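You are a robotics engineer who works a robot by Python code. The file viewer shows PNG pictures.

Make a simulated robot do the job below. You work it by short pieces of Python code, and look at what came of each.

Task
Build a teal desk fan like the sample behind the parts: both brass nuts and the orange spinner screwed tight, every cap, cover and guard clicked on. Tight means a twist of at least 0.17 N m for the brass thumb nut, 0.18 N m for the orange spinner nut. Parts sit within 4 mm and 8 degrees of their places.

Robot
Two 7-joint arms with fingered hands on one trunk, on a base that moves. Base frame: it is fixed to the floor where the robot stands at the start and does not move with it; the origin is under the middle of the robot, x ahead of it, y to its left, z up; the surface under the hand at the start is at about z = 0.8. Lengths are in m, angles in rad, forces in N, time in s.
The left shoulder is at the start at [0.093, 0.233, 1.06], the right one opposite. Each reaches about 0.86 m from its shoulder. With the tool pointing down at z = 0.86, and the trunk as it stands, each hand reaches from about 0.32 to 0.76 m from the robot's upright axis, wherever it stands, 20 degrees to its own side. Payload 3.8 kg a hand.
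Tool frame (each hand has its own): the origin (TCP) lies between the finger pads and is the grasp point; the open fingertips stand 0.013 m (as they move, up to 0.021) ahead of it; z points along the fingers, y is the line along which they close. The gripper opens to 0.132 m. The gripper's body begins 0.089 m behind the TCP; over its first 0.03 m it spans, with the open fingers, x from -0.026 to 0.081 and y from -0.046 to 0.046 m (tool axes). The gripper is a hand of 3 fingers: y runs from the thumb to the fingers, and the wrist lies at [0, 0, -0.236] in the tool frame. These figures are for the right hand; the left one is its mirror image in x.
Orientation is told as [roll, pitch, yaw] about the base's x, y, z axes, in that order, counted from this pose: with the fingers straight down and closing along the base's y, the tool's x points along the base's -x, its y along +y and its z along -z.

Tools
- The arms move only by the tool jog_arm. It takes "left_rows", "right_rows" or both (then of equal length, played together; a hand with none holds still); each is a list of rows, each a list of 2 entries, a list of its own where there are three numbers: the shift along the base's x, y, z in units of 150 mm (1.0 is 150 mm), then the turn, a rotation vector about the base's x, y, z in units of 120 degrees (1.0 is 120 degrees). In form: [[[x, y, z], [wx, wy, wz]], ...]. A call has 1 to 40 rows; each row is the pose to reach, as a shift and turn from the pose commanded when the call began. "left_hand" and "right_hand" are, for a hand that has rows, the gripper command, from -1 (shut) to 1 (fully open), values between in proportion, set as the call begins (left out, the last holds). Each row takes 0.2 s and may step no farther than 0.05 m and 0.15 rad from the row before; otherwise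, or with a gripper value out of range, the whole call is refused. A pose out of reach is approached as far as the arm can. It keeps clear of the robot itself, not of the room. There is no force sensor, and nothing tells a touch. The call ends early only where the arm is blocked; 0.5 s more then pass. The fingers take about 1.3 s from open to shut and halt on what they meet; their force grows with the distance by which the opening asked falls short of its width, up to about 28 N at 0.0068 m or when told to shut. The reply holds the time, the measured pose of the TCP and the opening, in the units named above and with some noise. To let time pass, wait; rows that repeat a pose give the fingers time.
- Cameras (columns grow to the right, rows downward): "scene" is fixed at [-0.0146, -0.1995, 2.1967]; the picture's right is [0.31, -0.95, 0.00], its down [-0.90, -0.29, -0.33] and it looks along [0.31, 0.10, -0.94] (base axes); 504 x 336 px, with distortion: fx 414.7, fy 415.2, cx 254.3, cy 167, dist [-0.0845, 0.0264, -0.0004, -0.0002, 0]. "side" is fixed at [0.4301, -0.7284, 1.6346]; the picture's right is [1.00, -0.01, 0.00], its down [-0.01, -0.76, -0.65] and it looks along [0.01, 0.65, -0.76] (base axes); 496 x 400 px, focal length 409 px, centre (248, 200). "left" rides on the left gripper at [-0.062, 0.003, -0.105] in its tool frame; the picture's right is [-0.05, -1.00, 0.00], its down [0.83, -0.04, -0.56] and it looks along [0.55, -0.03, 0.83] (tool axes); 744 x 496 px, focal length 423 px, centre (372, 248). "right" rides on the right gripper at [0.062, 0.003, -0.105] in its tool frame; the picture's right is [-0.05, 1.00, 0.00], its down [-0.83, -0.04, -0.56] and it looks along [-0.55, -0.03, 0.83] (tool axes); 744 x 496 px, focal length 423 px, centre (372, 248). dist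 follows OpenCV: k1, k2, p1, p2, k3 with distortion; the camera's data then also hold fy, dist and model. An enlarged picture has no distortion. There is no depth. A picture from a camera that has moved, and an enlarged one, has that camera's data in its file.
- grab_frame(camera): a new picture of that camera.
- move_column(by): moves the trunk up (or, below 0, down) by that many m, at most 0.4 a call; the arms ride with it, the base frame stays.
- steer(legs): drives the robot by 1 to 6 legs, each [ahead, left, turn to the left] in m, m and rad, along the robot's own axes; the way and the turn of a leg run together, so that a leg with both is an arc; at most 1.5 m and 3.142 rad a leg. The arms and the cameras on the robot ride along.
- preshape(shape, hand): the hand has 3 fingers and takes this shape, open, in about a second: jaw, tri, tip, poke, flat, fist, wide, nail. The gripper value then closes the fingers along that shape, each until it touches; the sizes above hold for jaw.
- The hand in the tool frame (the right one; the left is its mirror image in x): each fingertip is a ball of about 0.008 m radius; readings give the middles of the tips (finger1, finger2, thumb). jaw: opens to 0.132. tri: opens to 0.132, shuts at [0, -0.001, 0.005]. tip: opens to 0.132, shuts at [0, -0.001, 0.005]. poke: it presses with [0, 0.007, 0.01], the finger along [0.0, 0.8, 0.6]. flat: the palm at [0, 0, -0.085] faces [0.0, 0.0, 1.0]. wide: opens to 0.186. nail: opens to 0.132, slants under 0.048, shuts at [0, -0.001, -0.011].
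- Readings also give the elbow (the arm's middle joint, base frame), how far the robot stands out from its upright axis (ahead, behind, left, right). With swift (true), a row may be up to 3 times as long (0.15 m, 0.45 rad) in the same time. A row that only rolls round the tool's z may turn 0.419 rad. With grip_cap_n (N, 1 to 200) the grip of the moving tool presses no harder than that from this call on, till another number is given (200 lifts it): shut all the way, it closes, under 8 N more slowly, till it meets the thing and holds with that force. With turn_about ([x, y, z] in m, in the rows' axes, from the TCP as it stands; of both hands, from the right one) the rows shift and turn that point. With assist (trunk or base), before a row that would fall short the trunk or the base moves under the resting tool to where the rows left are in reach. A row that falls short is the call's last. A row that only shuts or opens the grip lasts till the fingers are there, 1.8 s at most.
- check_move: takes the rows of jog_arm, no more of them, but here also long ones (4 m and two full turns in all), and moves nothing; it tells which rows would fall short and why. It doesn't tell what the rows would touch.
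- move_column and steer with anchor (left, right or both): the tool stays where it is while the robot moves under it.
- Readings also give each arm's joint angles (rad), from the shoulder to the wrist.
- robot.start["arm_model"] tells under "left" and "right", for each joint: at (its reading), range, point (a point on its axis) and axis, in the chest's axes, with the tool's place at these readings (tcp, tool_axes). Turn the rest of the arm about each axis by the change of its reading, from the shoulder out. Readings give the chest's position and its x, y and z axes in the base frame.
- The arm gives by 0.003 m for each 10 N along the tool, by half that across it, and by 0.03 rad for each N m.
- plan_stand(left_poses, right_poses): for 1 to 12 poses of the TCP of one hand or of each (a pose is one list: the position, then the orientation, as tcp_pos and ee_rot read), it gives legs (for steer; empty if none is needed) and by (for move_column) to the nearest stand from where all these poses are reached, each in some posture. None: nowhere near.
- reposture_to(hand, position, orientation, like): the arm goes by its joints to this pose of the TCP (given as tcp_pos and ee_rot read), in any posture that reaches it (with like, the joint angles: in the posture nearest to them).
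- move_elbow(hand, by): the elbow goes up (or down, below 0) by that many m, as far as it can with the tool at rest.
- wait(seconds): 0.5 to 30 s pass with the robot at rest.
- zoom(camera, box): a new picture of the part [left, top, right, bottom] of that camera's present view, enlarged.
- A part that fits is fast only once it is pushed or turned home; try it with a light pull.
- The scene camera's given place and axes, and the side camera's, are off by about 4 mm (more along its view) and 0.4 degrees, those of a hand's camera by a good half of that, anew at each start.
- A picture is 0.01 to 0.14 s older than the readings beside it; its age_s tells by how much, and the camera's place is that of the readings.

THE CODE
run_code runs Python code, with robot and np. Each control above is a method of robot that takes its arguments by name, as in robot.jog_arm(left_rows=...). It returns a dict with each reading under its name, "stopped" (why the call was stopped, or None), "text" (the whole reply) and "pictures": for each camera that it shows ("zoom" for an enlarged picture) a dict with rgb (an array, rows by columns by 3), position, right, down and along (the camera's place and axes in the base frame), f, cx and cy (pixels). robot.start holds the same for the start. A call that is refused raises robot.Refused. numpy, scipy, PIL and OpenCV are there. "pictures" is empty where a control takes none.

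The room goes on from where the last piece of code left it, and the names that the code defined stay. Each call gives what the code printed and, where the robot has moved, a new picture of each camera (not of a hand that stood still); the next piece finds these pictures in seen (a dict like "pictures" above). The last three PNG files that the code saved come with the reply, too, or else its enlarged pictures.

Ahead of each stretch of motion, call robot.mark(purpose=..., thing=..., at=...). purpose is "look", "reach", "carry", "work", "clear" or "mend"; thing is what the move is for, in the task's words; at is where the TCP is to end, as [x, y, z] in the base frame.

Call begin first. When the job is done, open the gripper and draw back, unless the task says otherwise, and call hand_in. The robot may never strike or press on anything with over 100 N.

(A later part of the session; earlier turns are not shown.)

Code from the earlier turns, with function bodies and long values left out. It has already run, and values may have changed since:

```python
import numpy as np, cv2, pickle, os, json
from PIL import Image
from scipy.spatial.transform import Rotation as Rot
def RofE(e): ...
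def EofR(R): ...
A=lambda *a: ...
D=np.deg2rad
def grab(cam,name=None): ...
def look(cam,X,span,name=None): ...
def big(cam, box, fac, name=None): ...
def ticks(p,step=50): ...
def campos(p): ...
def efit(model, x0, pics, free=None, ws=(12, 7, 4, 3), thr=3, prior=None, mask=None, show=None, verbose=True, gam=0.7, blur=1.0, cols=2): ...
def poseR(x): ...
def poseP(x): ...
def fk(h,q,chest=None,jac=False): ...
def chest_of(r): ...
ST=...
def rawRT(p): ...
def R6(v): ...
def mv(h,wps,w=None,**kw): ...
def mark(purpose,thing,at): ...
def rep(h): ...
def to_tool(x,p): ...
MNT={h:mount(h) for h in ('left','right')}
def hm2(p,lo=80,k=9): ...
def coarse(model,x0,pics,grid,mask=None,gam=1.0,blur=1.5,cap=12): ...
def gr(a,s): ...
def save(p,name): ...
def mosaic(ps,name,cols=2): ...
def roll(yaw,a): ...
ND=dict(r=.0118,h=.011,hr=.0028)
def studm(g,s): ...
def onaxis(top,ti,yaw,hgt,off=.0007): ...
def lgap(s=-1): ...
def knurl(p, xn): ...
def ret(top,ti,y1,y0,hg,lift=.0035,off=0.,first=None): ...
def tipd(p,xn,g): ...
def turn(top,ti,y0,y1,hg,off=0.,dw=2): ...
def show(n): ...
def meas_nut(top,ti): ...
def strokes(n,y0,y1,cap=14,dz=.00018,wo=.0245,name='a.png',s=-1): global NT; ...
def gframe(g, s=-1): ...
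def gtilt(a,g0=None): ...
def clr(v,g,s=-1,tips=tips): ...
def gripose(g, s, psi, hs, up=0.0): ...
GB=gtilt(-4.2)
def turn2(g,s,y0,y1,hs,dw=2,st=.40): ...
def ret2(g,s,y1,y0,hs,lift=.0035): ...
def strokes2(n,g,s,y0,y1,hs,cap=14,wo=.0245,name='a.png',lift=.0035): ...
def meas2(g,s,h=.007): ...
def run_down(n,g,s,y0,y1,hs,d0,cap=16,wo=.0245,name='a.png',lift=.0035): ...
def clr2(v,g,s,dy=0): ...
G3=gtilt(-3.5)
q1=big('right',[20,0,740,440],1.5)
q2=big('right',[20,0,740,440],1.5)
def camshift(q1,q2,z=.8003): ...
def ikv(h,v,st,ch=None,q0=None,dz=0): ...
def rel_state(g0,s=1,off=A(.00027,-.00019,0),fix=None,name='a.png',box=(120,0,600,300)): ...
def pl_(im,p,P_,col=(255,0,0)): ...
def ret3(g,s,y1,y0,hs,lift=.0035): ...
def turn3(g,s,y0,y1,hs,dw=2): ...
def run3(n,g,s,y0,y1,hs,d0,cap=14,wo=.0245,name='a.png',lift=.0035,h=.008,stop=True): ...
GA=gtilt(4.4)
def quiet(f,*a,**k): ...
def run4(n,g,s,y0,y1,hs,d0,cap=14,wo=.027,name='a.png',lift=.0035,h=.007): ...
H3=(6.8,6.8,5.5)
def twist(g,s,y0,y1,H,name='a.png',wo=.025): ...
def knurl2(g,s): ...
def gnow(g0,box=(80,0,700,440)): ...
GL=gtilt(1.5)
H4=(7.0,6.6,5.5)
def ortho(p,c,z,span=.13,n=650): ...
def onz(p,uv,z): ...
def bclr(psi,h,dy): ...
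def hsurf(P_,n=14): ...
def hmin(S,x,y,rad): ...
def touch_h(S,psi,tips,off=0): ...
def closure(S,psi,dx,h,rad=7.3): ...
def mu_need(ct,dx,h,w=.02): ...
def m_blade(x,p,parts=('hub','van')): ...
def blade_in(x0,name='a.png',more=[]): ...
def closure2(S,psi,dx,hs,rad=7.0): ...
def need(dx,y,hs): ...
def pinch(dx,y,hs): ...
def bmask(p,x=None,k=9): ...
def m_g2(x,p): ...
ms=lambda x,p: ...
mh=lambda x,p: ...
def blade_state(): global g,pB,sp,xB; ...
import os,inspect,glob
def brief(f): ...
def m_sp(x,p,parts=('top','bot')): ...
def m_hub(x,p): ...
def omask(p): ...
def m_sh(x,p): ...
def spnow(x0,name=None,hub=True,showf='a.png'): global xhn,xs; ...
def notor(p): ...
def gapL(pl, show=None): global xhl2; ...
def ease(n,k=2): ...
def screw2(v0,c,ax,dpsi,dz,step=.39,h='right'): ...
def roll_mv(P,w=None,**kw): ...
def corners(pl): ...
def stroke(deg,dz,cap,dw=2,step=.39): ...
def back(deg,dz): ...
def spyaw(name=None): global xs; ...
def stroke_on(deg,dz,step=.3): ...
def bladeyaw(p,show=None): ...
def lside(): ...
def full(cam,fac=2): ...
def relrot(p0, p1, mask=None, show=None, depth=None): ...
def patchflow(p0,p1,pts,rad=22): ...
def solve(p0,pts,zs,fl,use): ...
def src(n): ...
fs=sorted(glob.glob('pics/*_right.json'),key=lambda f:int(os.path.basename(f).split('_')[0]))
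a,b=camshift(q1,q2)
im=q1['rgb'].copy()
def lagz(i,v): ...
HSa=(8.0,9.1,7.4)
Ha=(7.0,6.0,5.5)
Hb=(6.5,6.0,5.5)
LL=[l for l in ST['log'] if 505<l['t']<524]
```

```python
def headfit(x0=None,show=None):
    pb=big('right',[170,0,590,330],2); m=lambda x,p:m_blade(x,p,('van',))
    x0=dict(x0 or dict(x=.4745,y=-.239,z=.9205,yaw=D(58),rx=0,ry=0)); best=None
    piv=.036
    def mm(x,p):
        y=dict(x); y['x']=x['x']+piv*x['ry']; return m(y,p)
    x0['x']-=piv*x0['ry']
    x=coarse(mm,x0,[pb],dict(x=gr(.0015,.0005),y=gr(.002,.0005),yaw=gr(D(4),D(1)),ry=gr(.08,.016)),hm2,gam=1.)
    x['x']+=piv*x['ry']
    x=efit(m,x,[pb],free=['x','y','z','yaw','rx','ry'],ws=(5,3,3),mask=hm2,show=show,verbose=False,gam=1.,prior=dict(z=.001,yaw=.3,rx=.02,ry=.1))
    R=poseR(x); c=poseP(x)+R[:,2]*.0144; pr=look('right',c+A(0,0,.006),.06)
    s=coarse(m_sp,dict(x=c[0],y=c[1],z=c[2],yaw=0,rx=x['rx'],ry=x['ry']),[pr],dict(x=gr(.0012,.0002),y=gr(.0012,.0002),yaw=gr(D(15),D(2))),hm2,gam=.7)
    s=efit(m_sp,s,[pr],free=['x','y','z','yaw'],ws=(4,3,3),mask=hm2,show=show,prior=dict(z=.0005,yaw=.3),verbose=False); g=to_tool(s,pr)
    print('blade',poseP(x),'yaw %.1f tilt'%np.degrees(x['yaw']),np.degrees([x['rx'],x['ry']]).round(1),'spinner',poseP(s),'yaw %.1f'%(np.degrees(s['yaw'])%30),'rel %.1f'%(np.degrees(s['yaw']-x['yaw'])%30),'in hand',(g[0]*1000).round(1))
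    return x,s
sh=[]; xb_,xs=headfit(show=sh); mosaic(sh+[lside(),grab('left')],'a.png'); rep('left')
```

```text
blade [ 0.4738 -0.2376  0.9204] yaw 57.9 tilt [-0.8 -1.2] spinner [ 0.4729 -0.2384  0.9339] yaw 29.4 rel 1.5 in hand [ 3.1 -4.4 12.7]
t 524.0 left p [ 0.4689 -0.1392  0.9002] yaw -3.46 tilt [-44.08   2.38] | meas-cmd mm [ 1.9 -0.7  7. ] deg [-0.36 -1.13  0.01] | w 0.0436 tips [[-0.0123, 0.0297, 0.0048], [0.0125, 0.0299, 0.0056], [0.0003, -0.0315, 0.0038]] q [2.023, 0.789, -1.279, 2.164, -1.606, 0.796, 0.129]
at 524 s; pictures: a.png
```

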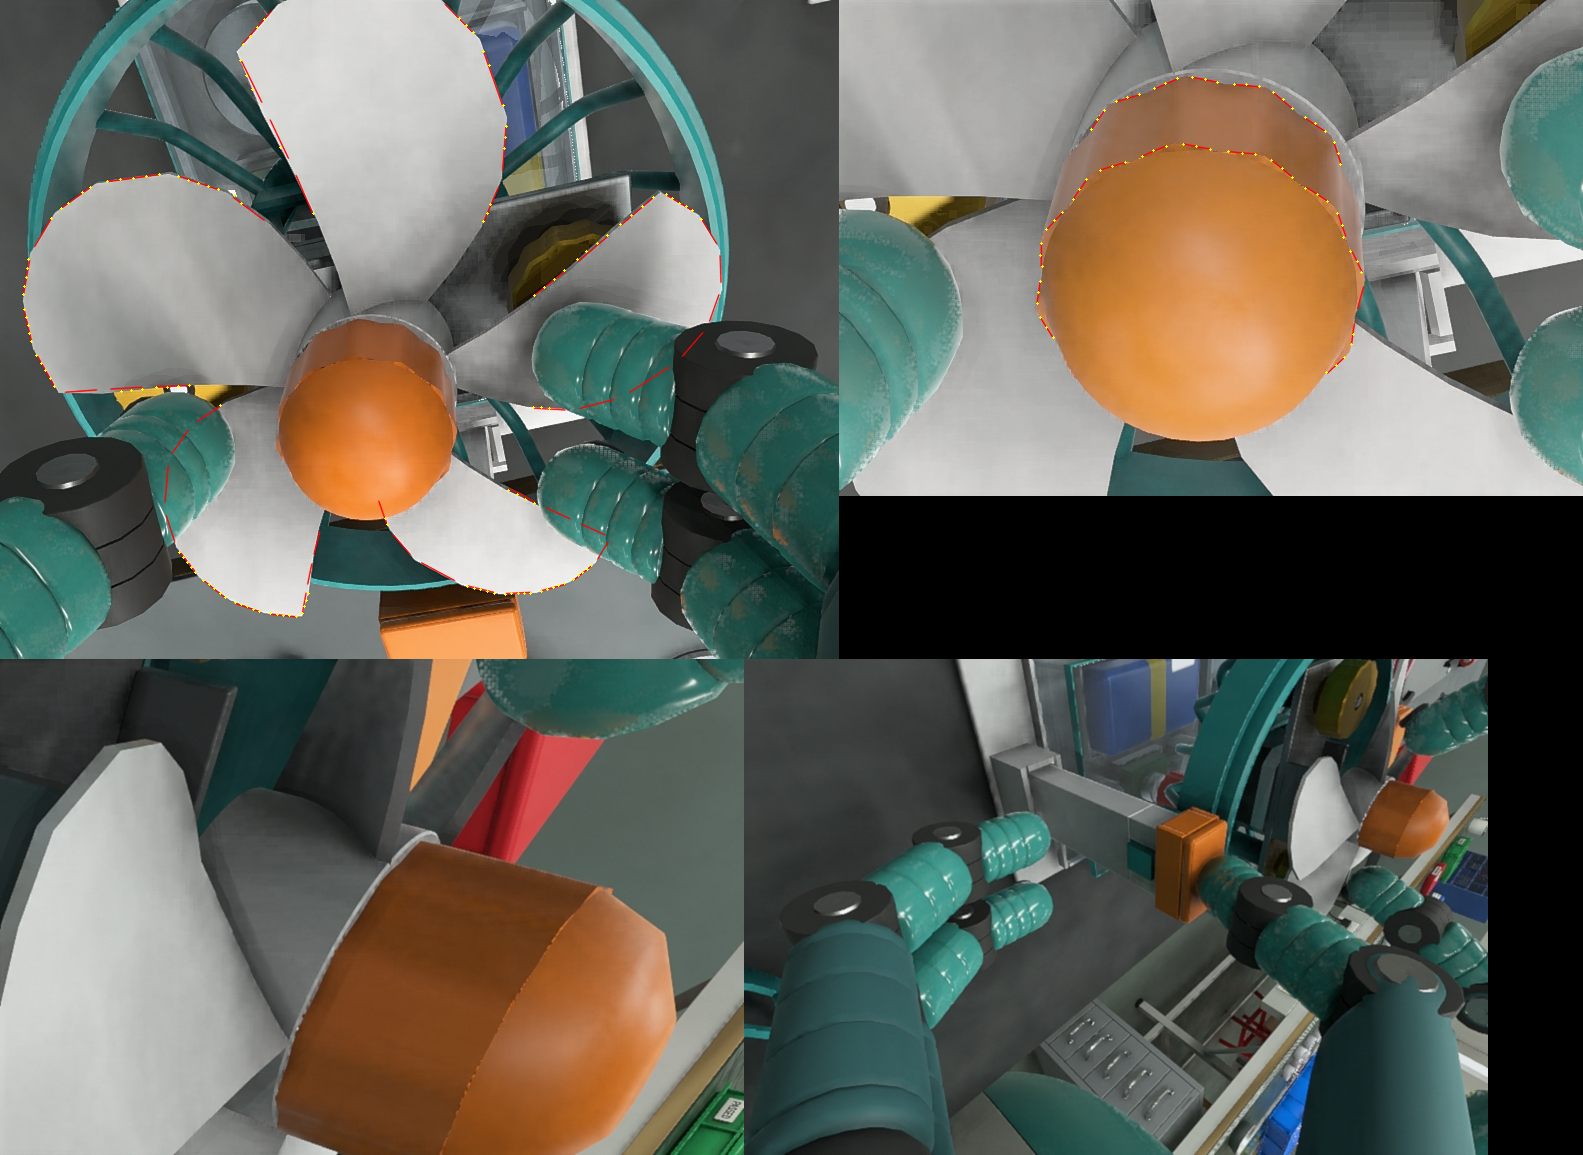

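```python
u=ST['cmd']['right'].copy(); yw=D(-50); gS=A(.0003,-.0012,.0153); cS=A(.4734,-.2384,.9345)
v=np.r_[0,0,0,yw,roll(yw,D(1.2))]; v[:3]=cS-R6(v)@gS; print(v,u)
P=np.array([u+(v-u)*f+A(0,0,z,0,0,0) for f,z in ((0,.003),(.1,.004),(.3,.003),(.5,.003),(.7,.002),(.9,.001),(1,0))])
mark('work','orange spinner nut',v)
r=roll_mv(P,.036)
sh=[]; xb_,xs=headfit(xb_,sh); mosaic(sh+[lside()],'a.png')
```

```text
[ 0.4743 -0.2381  0.9498 -0.8727  0.0135 -0.016 ] [ 0.4764 -0.241   0.9477 -1.6411 -0.0068 -0.0153]
t 525.8 right p [ 0.4738 -0.2378  0.9495] yaw -50.06 tilt [ 0.84 -0.76] | meas-cmd mm [-1.3  0.8 -0.7] deg [-0.14  0.17  0.4 ] | w 0.0365 tips [[0.0126, 0.025, 0.0047], [-0.012, 0.0257, 0.0048], [-0.0006, -0.0272, 0.0034]] q [2.087, 1.714, -1.049, 2.438, 2.082, -1.641, 0.668]
blade [ 0.4753 -0.2389  0.9206] yaw 61.7 tilt [-0.2  0. ] spinner [ 0.475  -0.2397  0.9341] yaw 3.1 rel 1.5 in hand [-2.3 -0.6 15.5]
at 526 s; pictures: scene, right, side, a.png
```

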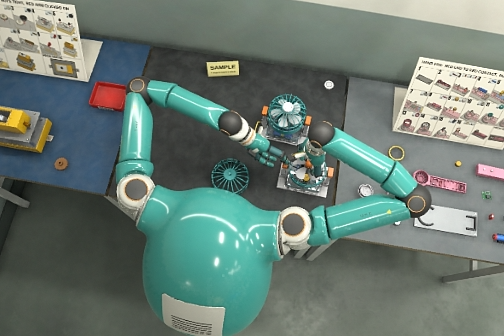

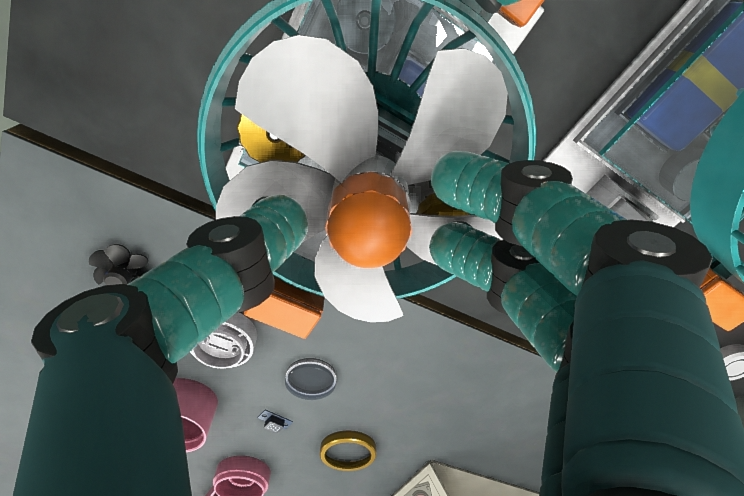

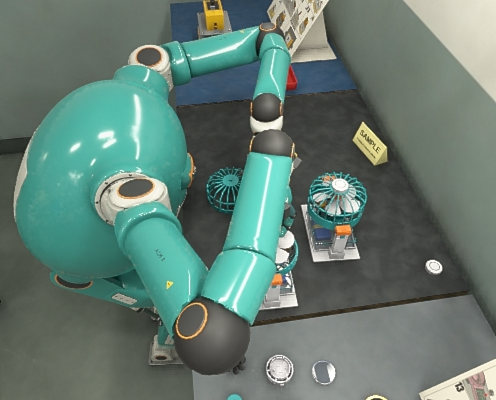

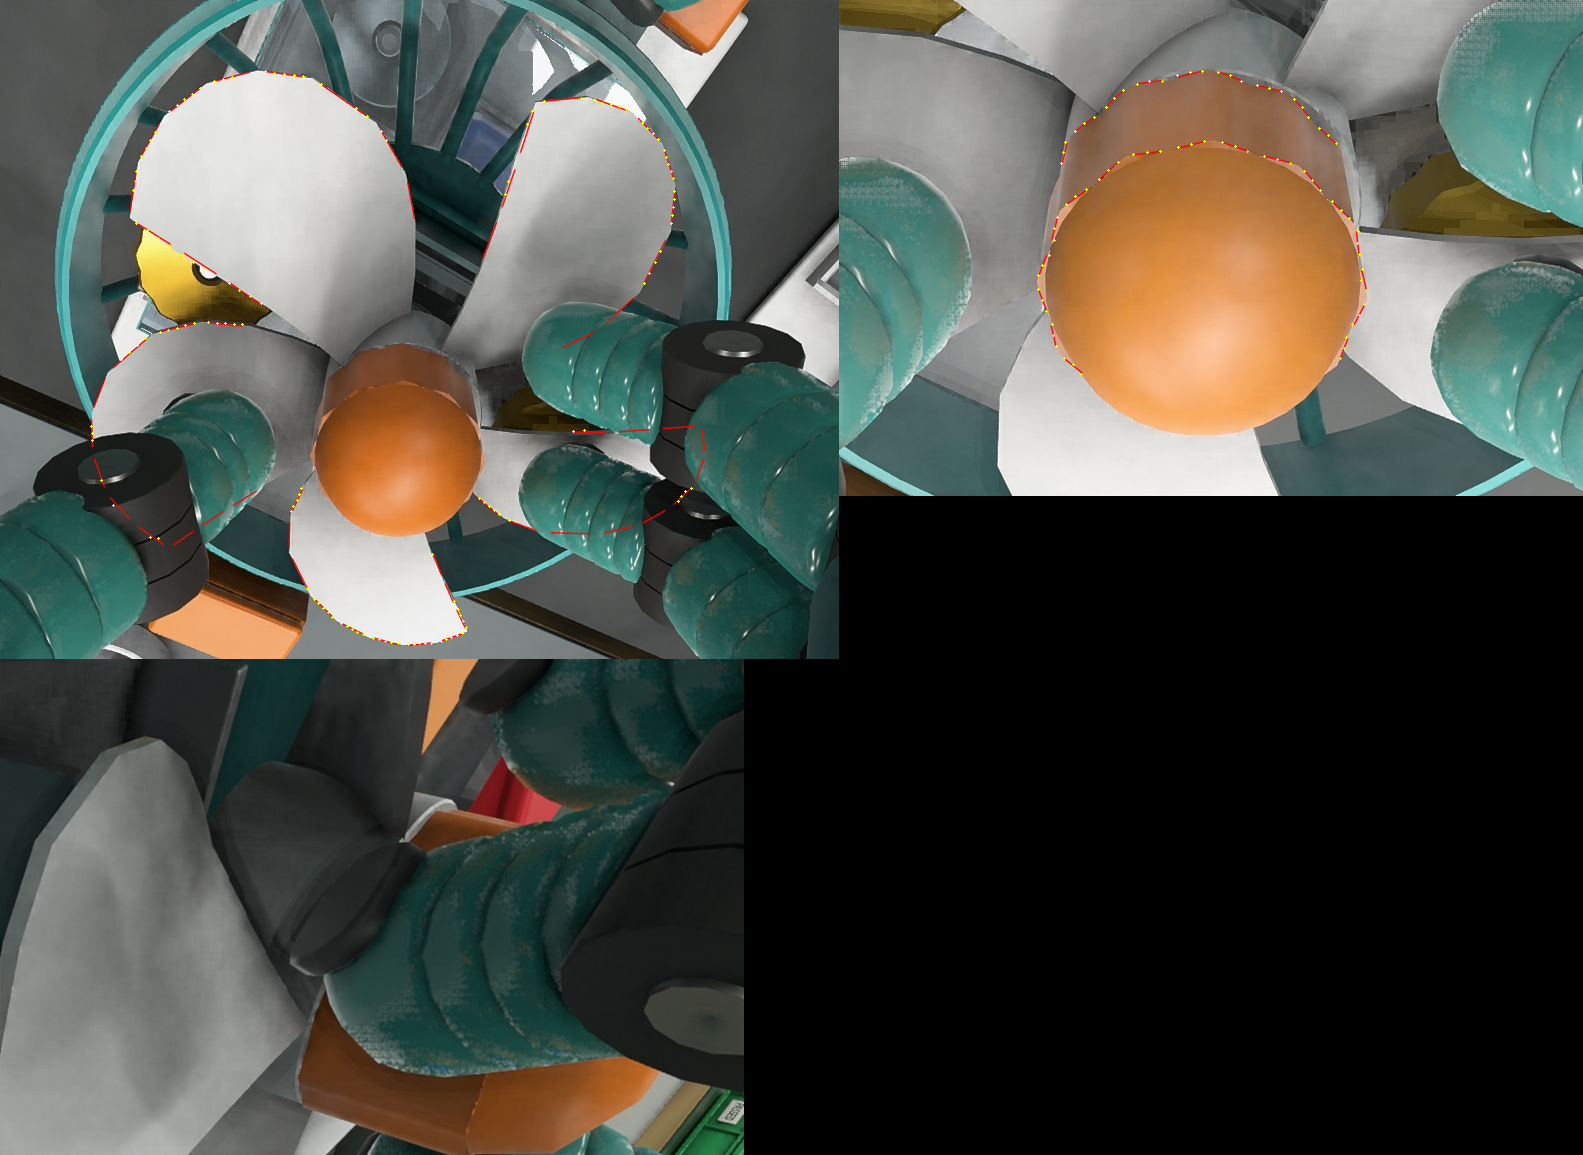

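```python
u=ST['cmd']['right'].copy(); v=u.copy(); v[:3]+=R6(u)@A(-.0028,.0005,0)
r=mv('right',v[None]); e0=ST['err']['right'][3]
F0=full('right'); u0=ST['cmd']['right'].copy()
gS=A(.0005,-.0011,.0155)
r=stroke(26,0,200,dw=3,step=.12)
F1=full('right'); u1=ST['cmd']['right'].copy()
sh=[]; xb_,xs=headfit(xb_,sh); mosaic(sh+[lside()],'a.png'); save(ticks(F1),'b.png')
```

```text
t 526.4 right p [ 0.476  -0.2394  0.9495] yaw -50.10 tilt [ 0.86 -0.71] | meas-cmd mm [ 0.1  0.7 -0. ] deg [-0.19  0.12  0.21] | w 0.0365 tips [[0.0126, 0.025, 0.0047], [-0.012, 0.0257, 0.0048], [-0.0006, -0.0272, 0.0034]] q [2.082, 1.719, -1.051, 2.429, 2.079, -1.642, 0.656]
t 529.3 right p [ 0.4763 -0.2399  0.949 ] yaw -75.63 tilt [ 0.21 -0.92] | meas-cmd mm [ 0.4 -0.1 -0.5] deg [ 0.46 -0.06  0.13] | w 0.0176 tips [[0.0128, 0.0134, 0.0049], [-0.012, 0.0173, 0.0046], [0.0003, -0.0165, 0.0032]] q [2.089, 1.71, -1.054, 2.435, 2.07, -1.651, 1.114]
blade [ 0.4771 -0.2396  0.9207] yaw 56.2 tilt [-0.4  4.7] spinner [ 0.4777 -0.2404  0.9341] yaw 22.5 rel 26.3 in hand [-0.9  1.  15. ]
at 529 s; pictures: scene, right, side, a.png, b.png
```

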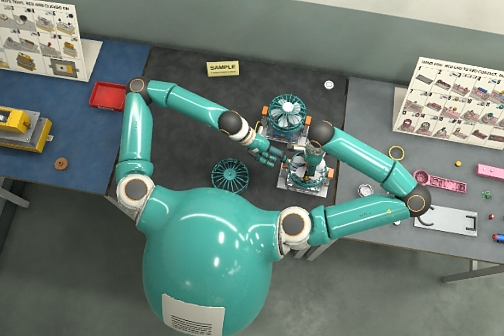

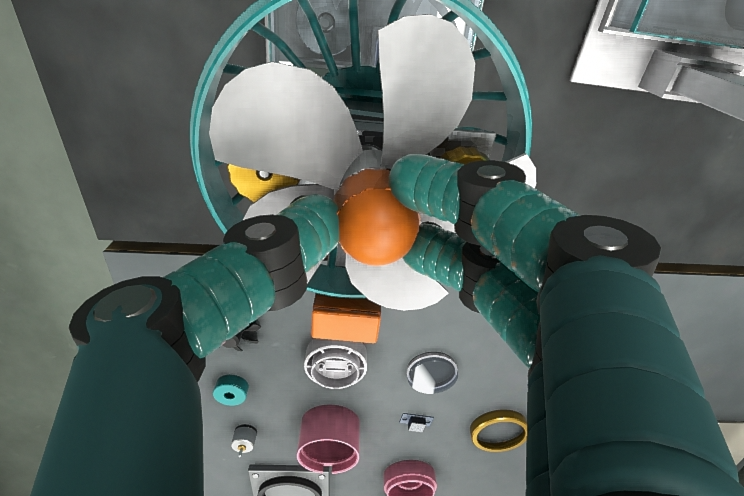

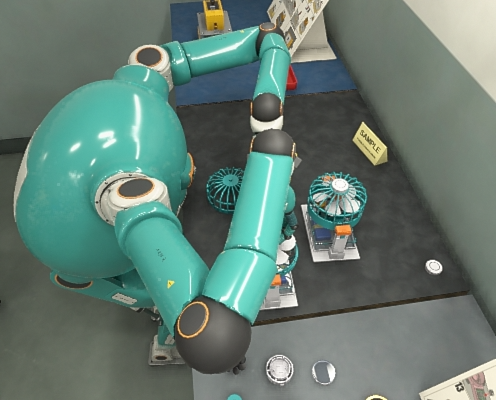

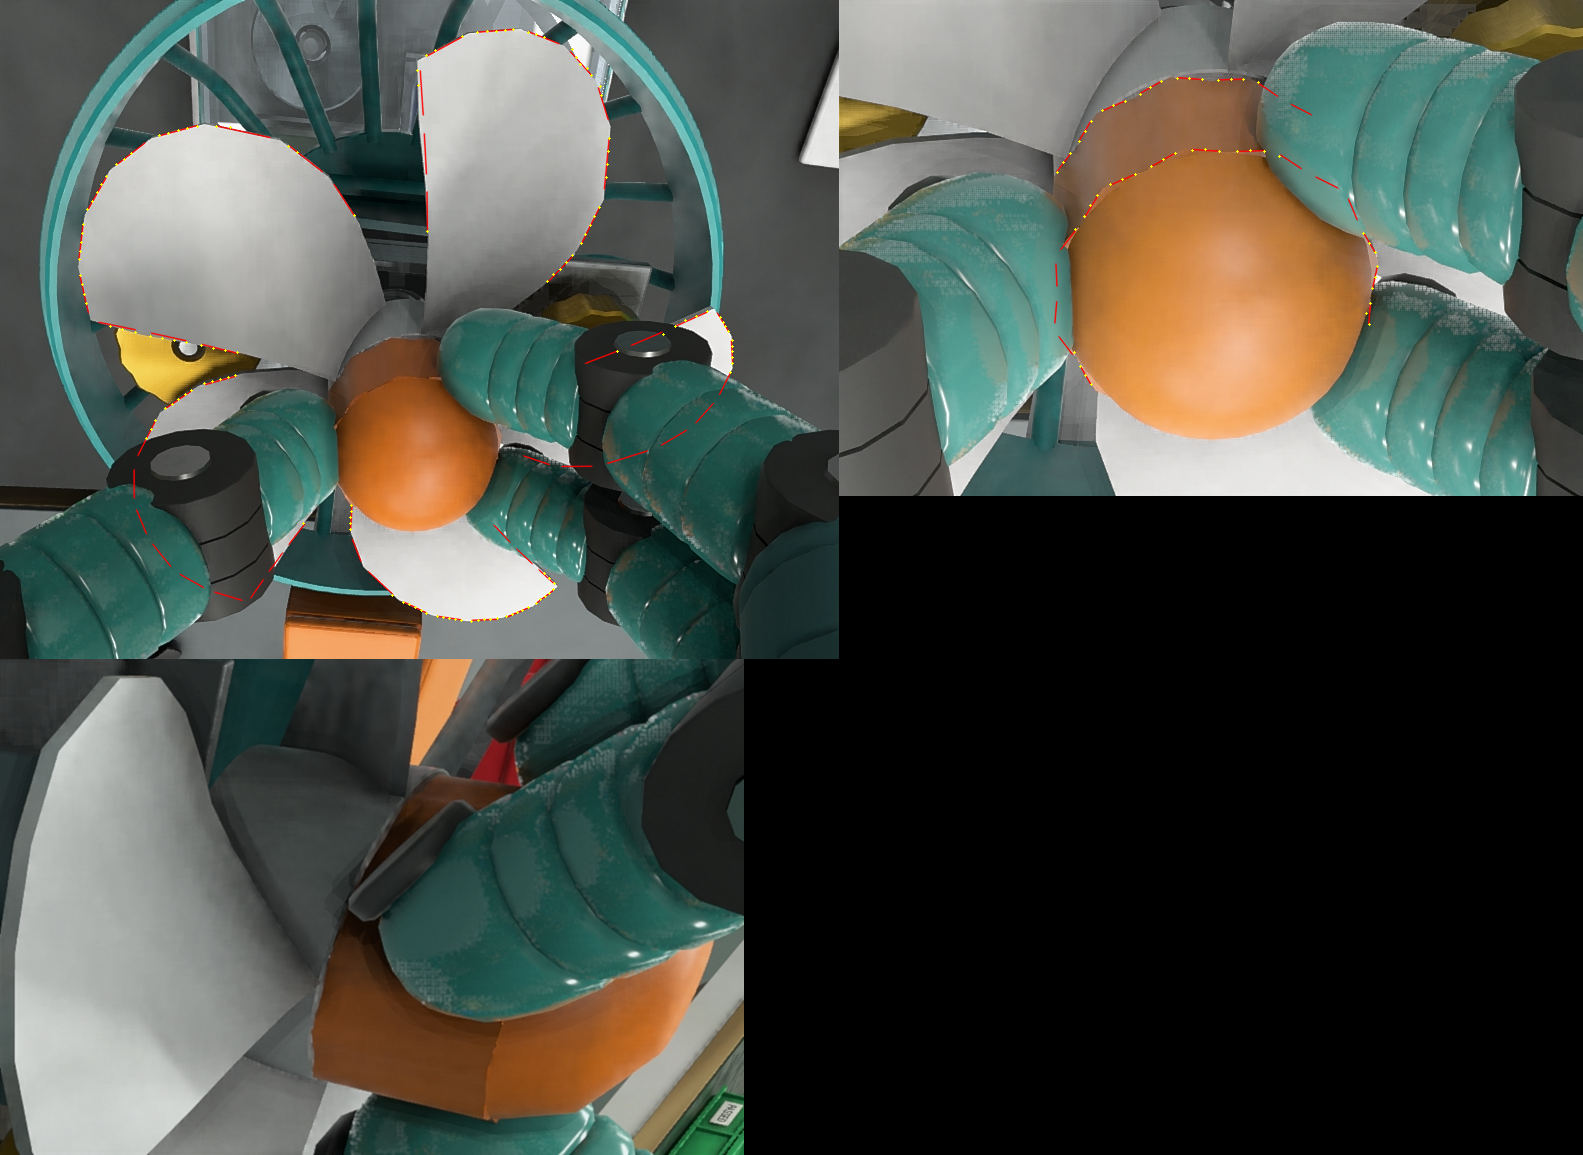

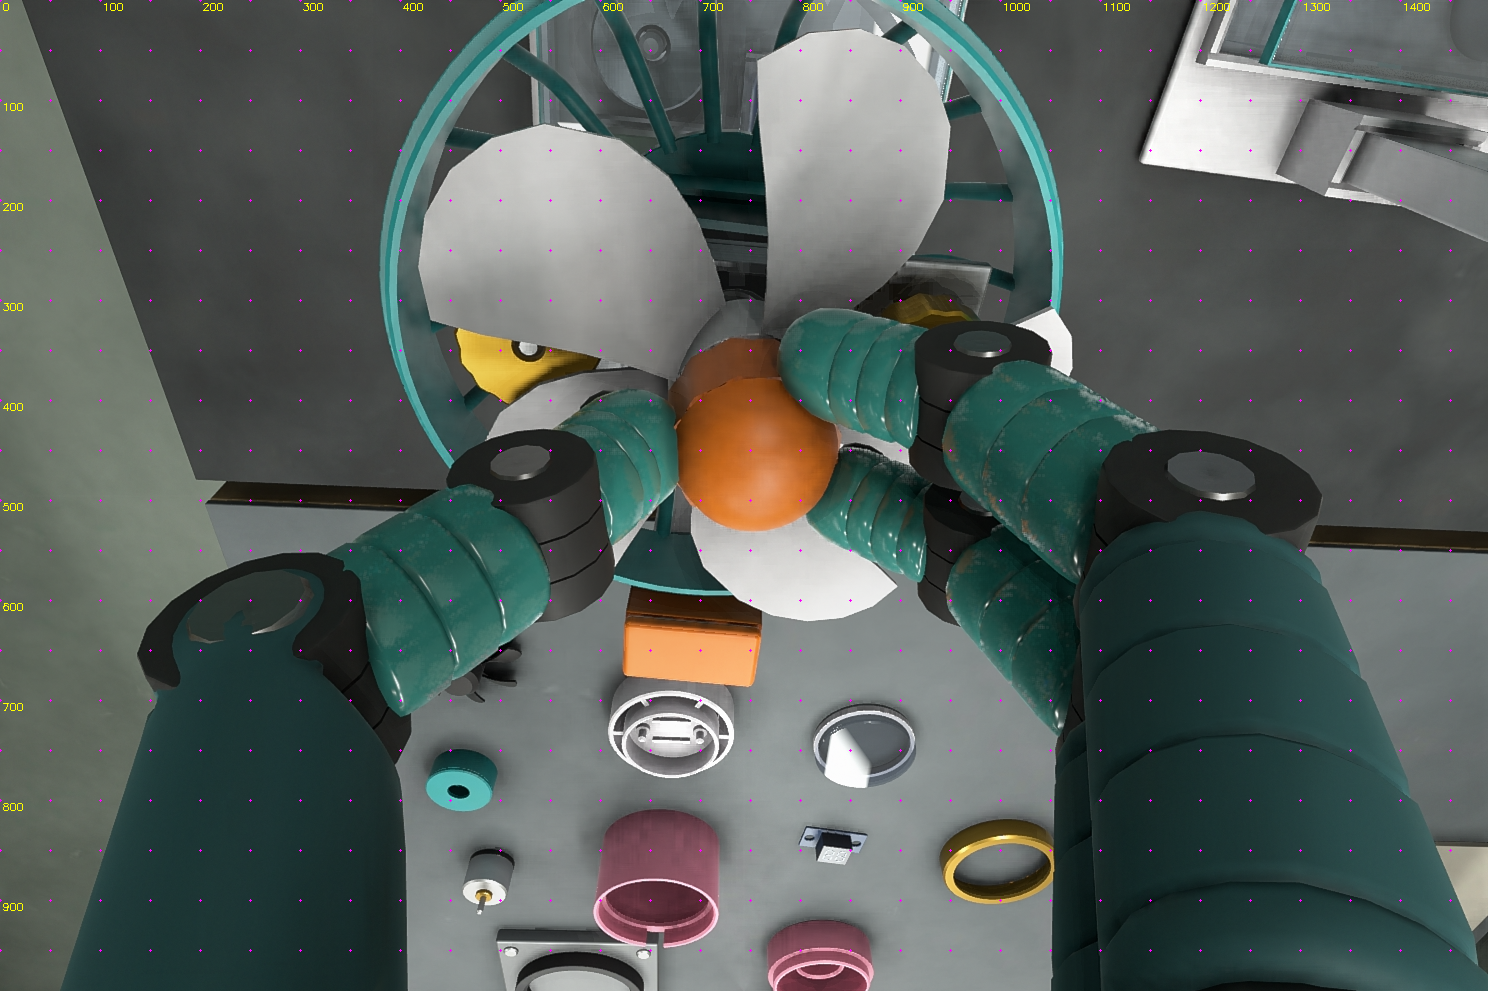

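```python
u=ST['cmd']['right'].copy()
mark('clear','orange spinner nut',u)
r=mv('right',u[None],.042,contact='right'); ST['con']['right']=False
F2=full('right')
pts=[(460,785),(487,890),(670,735),(655,905),(512,950),(643,953),(833,845),(865,745),(970,865),(820,960),(1145,160),(1205,58),(1268,62),(1325,190),(205,490)]
zs=[.81,.82,.82,.84,.81,.81,.808,.808,.808,.82,.805,.81,.81,.81,.795]
fl=patchflow(F1,F2,pts)
for p_,f_ in zip(pts,fl): print(p_,f_.round(2))
solve(F1,pts,zs,fl,fl[:,2]>.95)
sh=[]; xb_,xs=headfit(dict(x=.4752,y=-.239,z=.9205,yaw=D(59),rx=0,ry=0),sh); mosaic(sh+[lside()],'a.png')
```

```text
t 530.7 right p [ 0.4773 -0.2396  0.9502] yaw -76.21 tilt [ 0.28 -1.13] | meas-cmd mm [1.4 0.2 0.6] deg [-0.12  0.01 -0.07] | w 0.0435 tips [[0.0117, 0.0296, 0.0047], [-0.0122, 0.0291, 0.0051], [0.0005, -0.0301, 0.0041]] q [2.091, 1.712, -1.054, 2.435, 2.068, -1.651, 1.121]
(460, 785) [3.72 2.18 1.  ]
(487, 890) [5.28 1.94 1.  ]
(670, 735) [ 2.56 -0.67  0.99]
(655, 905) [ 5.03 -0.18  0.99]
(512, 950) [6.2  1.69 1.  ]
(643, 953) [6.12 0.21 1.  ]
(833, 845) [ 4.71 -2.27  1.  ]
(865, 745) [ 4.09 -2.53  1.  ]
(970, 865) [ 5.3  -4.07  1.  ]
(820, 960) [ 6.32 -1.81  0.99]
(1145, 160) [-5.35 -8.77  1.  ]
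(1205, 58) [ -6.73 -10.01   1.  ]
(1268, 62) [ -7.1  -11.01   0.99]
(1325, 190) [-9.3   1.5   0.33]
(205, 490) [-0.33  4.89  1.  ]
shift mm [-0.86  0.81 -0.29] rot deg (tool) [-0.295  0.012  0.713] sd [0.031 0.019 0.013] rms 1.14 -> twist Nm 0.415
blade [ 0.4757 -0.2398  0.9211] yaw 58.7 tilt [-0.2  0.2] spinner [ 0.4752 -0.2406  0.9347] yaw 25.4 rel 26.7 in hand [-0.5 -2.6 15.4]
at 531 s; pictures: scene, right, side, a.png
```

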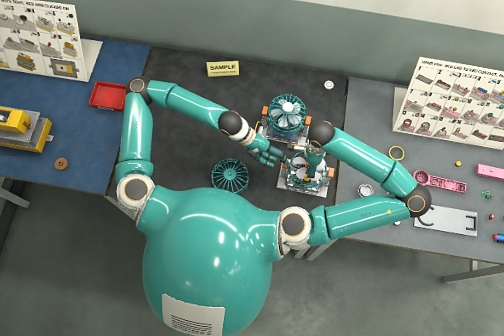

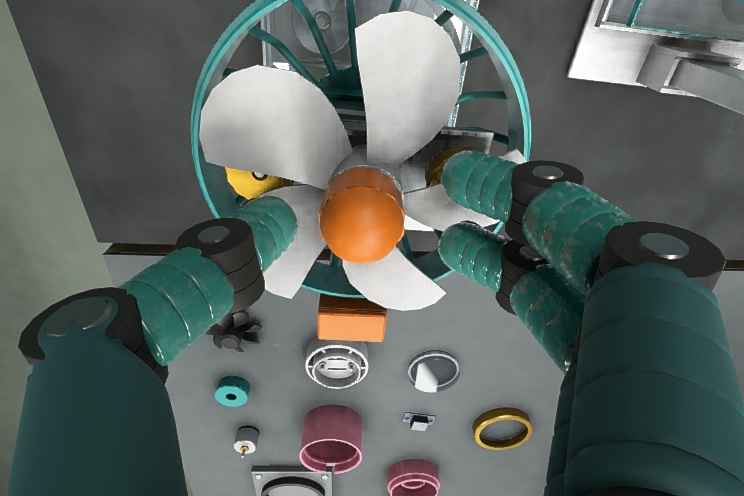

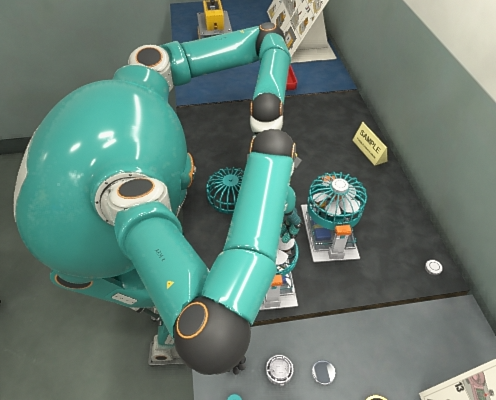

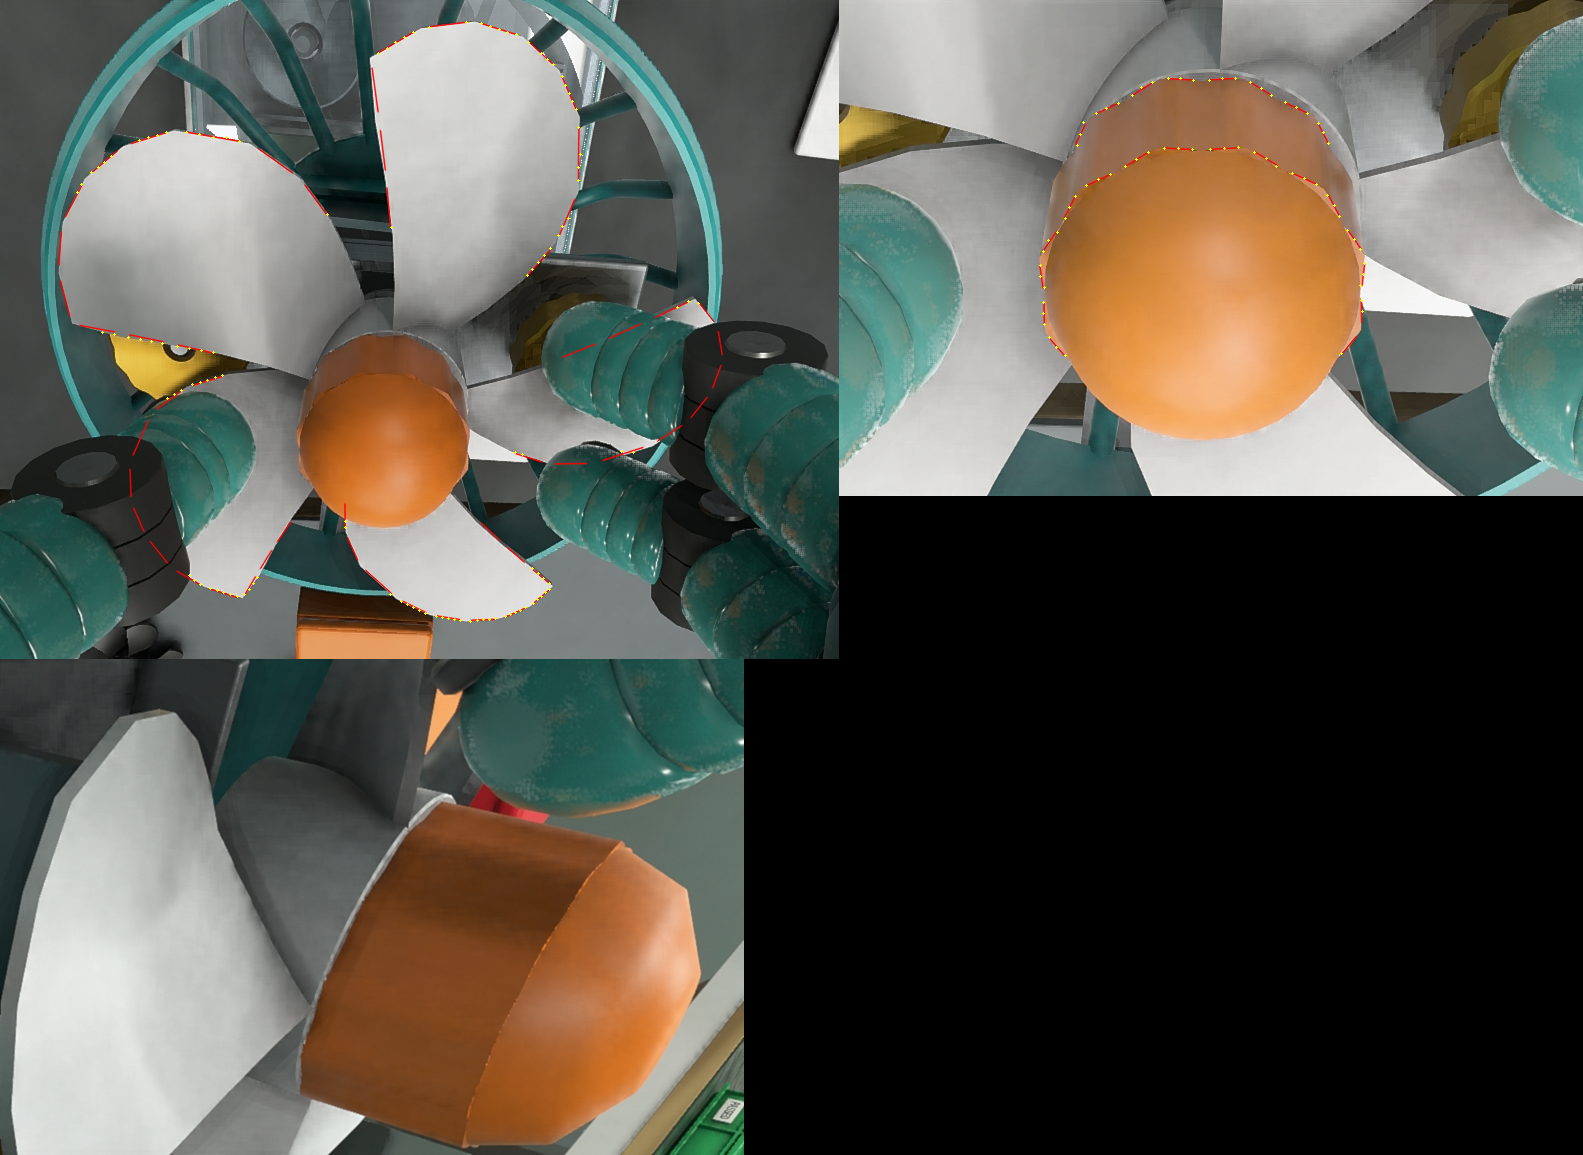

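```python
allf=sorted(glob.glob('pics/*.json'),key=lambda f:int(os.path.basename(f).split('_')[0]))
META={f:json.load(open(f)) for f in allf}
def loadp(f,cam='right'):
    m=META[f]; p={k:(np.array(v) if isinstance(v,list) else v) for k,v in m.items()}; p['rgb']=np.array(Image.open(f[:-5]+'.png').convert('RGB')); p['cam']=cam; return p
Rm_,tm_=MNT['right']; rf=[f for f in allf if f.endswith('_right.json')]
def tcpof(f):
    Rc,tc=rawRT(META[f]); R=Rc@Rm_.T; return tc-R@tm_,R
TC=[tcpof(f) for f in rf]
IDX={}
last=0
for i in list(range(137,151))+list(range(199,214)):
    l=ST['log'][i]; p=np.array(l['right_tcp_pos']); R=RofE(l['right_ee_rot'])
    d=np.array([np.linalg.norm(t-p)+.1*np.linalg.norm(Rot.from_matrix(Q@R.T).as_rotvec()) for t,Q in TC]); o=np.argsort(d)[:6]
    print(i,[(os.path.basename(rf[k]).split('_')[0],round(d[k]*1000,1)) for k in o])
```

```text
137 [('1496', np.float64(1.3)), ('1495', np.float64(1.3)), ('1440', np.float64(1.4)), ('1439', np.float64(1.4)), ('1450', np.float64(1.7)), ('1449', np.float64(1.7))]
138 [('1523', np.float64(1.8)), ('1502', np.float64(1.9)), ('1513', np.float64(2.0)), ('1492', np.float64(2.4)), ('1446', np.float64(2.7)), ('1461', np.float64(2.8))]
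139 [('1496', np.float64(1.2)), ('1495', np.float64(1.2)), ('1506', np.float64(1.7)), ('1505', np.float64(1.7)), ('1510', np.float64(1.7)), ('1449', np.float64(1.9))]
140 [('1513', np.float64(1.0)), ('1436', np.float64(2.1)), ('1461', np.float64(2.5)), ('1523', np.float64(2.6)), ('1492', np.float64(2.6)), ('1502', np.float64(2.9))]
141 [('1505', np.float64(1.7)), ('1506', np.float64(1.7)), ('1510', np.float64(1.7)), ('1495', np.float64(1.7)), ('1496', np.float64(1.7)), ('1439', np.float64(2.2))]
142 [('1513', np.float64(1.1)), ('1523', np.float64(1.8)), ('1492', np.float64(1.9)), ('1502', np.float64(2.3)), ('1436', np.float64(3.0)), ('1471', np.float64(3.1))]
143 [('1527', np.float64(1.6)), ('1531', np.float64(1.6)), ('1526', np.float64(1.6)), ('1505', np.float64(2.7)), ('1510', np.float64(2.7)), ('1506', np.float64(2.7))]
144 [('1548', np.float64(2.0)), ('1549', np.float64(2.0)), ('1575', np.float64(13.2)), ('1574', np.float64(13.2)), ('1570', np.float64(13.7)), ('1569', np.float64(13.7))]
145 [('1566', np.float64(2.0)), ('1557', np.float64(2.0)), ('1558', np.float64(2.0)), ('1590', np.float64(3.9)), ('1583', np.float64(3.9)), ('1584', np.float64(3.9))]
146 [('1569', np.float64(2.3)), ('1570', np.float64(2.3)), ('1574', np.float64(2.5)), ('1575', np.float64(2.5)), ('1209', np.float64(9.1)), ('1213', np.float64(9.1))]
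147 [('1569', np.float64(2.1)), ('1570', np.float64(2.1)), ('1574', np.float64(2.2)), ('1575', np.float64(2.2)), ('1209', np.float64(9.1)), ('1213', np.float64(9.1))]
148 [('1590', np.float64(1.3)), ('1583', np.float64(1.3)), ('1584', np.float64(1.3)), ('1558', np.float64(3.8)), ('1566', np.float64(3.8)), ('1557', np.float64(3.8))]
149 [('1594', np.float64(2.0)), ('1593', np.float64(2.0)), ('1607', np.float64(2.1)), ('1613', np.float64(2.1)), ('1611', np.float64(2.1)), ('1602', np.float64(2.1))]
150 [('1594', np.float64(2.0)), ('1593', np.float64(2.0)), ('1607', np.float64(2.1)), ('1613', np.float64(2.1)), ('1611', np.float64(2.1)), ('1602', np.float64(2.1))]
199 [('1936', np.float64(1.6)), ('1935', np.float64(1.6)), ('1946', np.float64(1.7)), ('1945', np.float64(1.7)), ('1970', np.float64(1.8)), ('1965', np.float64(1.8))]
200 [('1899', np.float64(2.4)), ('1890', np.float64(2.4)), ('1891', np.float64(2.4)), ('1973', np.float64(2.4)), ('1942', np.float64(3.5)), ('1952', np.float64(3.6))]
201 [('1966', np.float64(1.2)), ('1970', np.float64(1.2)), ('1965', np.float64(1.2)), ('1976', np.float64(1.5)), ('1977', np.float64(1.5)), ('1946', np.float64(1.6))]
202 [('1983', np.float64(2.6)), ('1840', np.float64(3.2)), ('1830', np.float64(3.5)), ('1942', np.float64(3.7)), ('1790', np.float64(3.9)), ('1861', np.float64(4.3))]
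203 [('1989', np.float64(0.8)), ('1993', np.float64(0.8)), ('1986', np.float64(0.8)), ('1987', np.float64(0.8)), ('2041', np.float64(5.8)), ('2040', np.float64(5.8))]
204 [('2001', np.float64(1.5)), ('2002', np.float64(1.5)), ('2021', np.float64(1.5)), ('2020', np.float64(1.5)), ('1997', np.float64(1.9)), ('1996', np.float64(1.9))]
205 [('2001', np.float64(1.4)), ('2002', np.float64(1.4)), ('2020', np.float64(1.7)), ('2021', np.float64(1.7)), ('1997', np.float64(3.3)), ('1996', np.float64(3.3))]
206 [('2032', np.float64(1.6)), ('2025', np.float64(1.6)), ('2026', np.float64(1.6)), ('2017', np.float64(2.1)), ('2011', np.float64(2.1)), ('2010', np.float64(2.1))]
207 [('2001', np.float64(0.9)), ('2002', np.float64(0.9)), ('2020', np.float64(1.1)), ('2021', np.float64(1.1)), ('1997', np.float64(2.4)), ('1996', np.float64(2.4))]
208 [('2032', np.float64(1.4)), ('2025', np.float64(1.4)), ('2026', np.float64(1.4)), ('2041', np.float64(2.3)), ('2047', np.float64(2.3)), ('2040', np.float64(2.3))]
209 [('2035', np.float64(2.4)), ('2036', np.float64(2.4)), ('1997', np.float64(4.9)), ('1996', np.float64(4.9)), ('2002', np.float64(5.2)), ('2001', np.float64(5.2))]
210 [('2041', np.float64(2.6)), ('2047', np.float64(2.6)), ('2052', np.float64(2.6)), ('2040', np.float64(2.6)), ('2032', np.float64(3.1)), ('2025', np.float64(3.1))]
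211 [('2056', np.float64(2.8)), ('2061', np.float64(2.8)), ('2035', np.float64(11.1)), ('2036', np.float64(11.1)), ('2001', np.float64(12.6)), ('2002', np.float64(12.6))]
212 [('2070', np.float64(3.6)), ('2065', np.float64(3.6)), ('2079', np.float64(3.6)), ('2072', np.float64(3.6)), ('2052', np.float64(9.1)), ('2047', np.float64(9.1))]
213 [('2082', np.float64(1.9)), ('2087', np.float64(1.9)), ('2056', np.float64(15.1)), ('2061', np.float64(15.1)), ('2036', np.float64(21.7)), ('2035', np.float64(21.7))]
at 531 s; pictures: none, as the robot has not moved
```

```python
def num(f): return int(os.path.basename(f).split('_')[0])
def zl(a,b,fmin=3000):
    o=[]
    for f in allf:
        if a<=num(f)<=b and 'zoom' in f:
            m=META[f]; Rc,tc=rawRT(m); R=Rc@Rm_.T; t=tc-R@tm_
            if abs(t[1]+.24)<.02 and abs(t[2]-.92)<.02 and m['f']>fmin and R[2,2]<-.9: o.append((f,np.degrees(EofR(R)[2]),m['f']))
    return o
ZA=zl(1500,1616,900); print([(num(f),round(y,1),round(ff)) for f,y,ff in ZA])
ZB=zl(1960,2090,900); print([(num(f),round(y,1),round(ff)) for f,y,ff in ZB])
```

```text
[(1507, np.float64(-33.6), 2066), (1518, np.float64(-33.6), 2073), (1528, np.float64(-32.5), 2087), (1550, np.float64(22.2), 2041), (1559, np.float64(3.6), 2048), (1571, np.float64(16.0), 2046), (1576, np.float64(15.9), 2040), (1585, np.float64(3.3), 2054), (1595, np.float64(-1.7), 2054), (1608, np.float64(-1.7), 2047), (1610, np.float64(-1.7), 2047)]
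[(1967, np.float64(-27.2), 2078), (1978, np.float64(-26.9), 2084), (1988, np.float64(-5.8), 2065), (1990, np.float64(-5.8), 2065), (1998, np.float64(9.0), 2050), (2003, np.float64(9.5), 2036), (2012, np.float64(-4.5), 2042), (2022, np.float64(9.3), 2046), (2027, np.float64(-4.2), 2040), (2037, np.float64(11.4), 2056), (2042, np.float64(-4.6), 2053), (2053, np.float64(-4.6), 2007), (2062, np.float64(13.6), 2008), (2071, np.float64(-1.5), 1983), (2088, np.float64(14.6), 2255)]
at 531 s; pictures: none, as the robot has not moved
```

```python
def sheet(Z,name):
    ims=[]
    for f,y,ff in Z:
        p=loadp(f); im=cv2.resize(p['rgb'],None,fx=.6,fy=.6,interpolation=cv2.INTER_AREA); cv2.putText(im,'%d yaw %.1f'%(num(f),y),(5,20),0,.6,(255,0,0),2); ims.append(im)
    mosaic(ims,name,4)
sheet(ZA,'a.png'); sheet(ZB,'b.png')
```

```text
at 531 s; pictures: a.png, b.png
```

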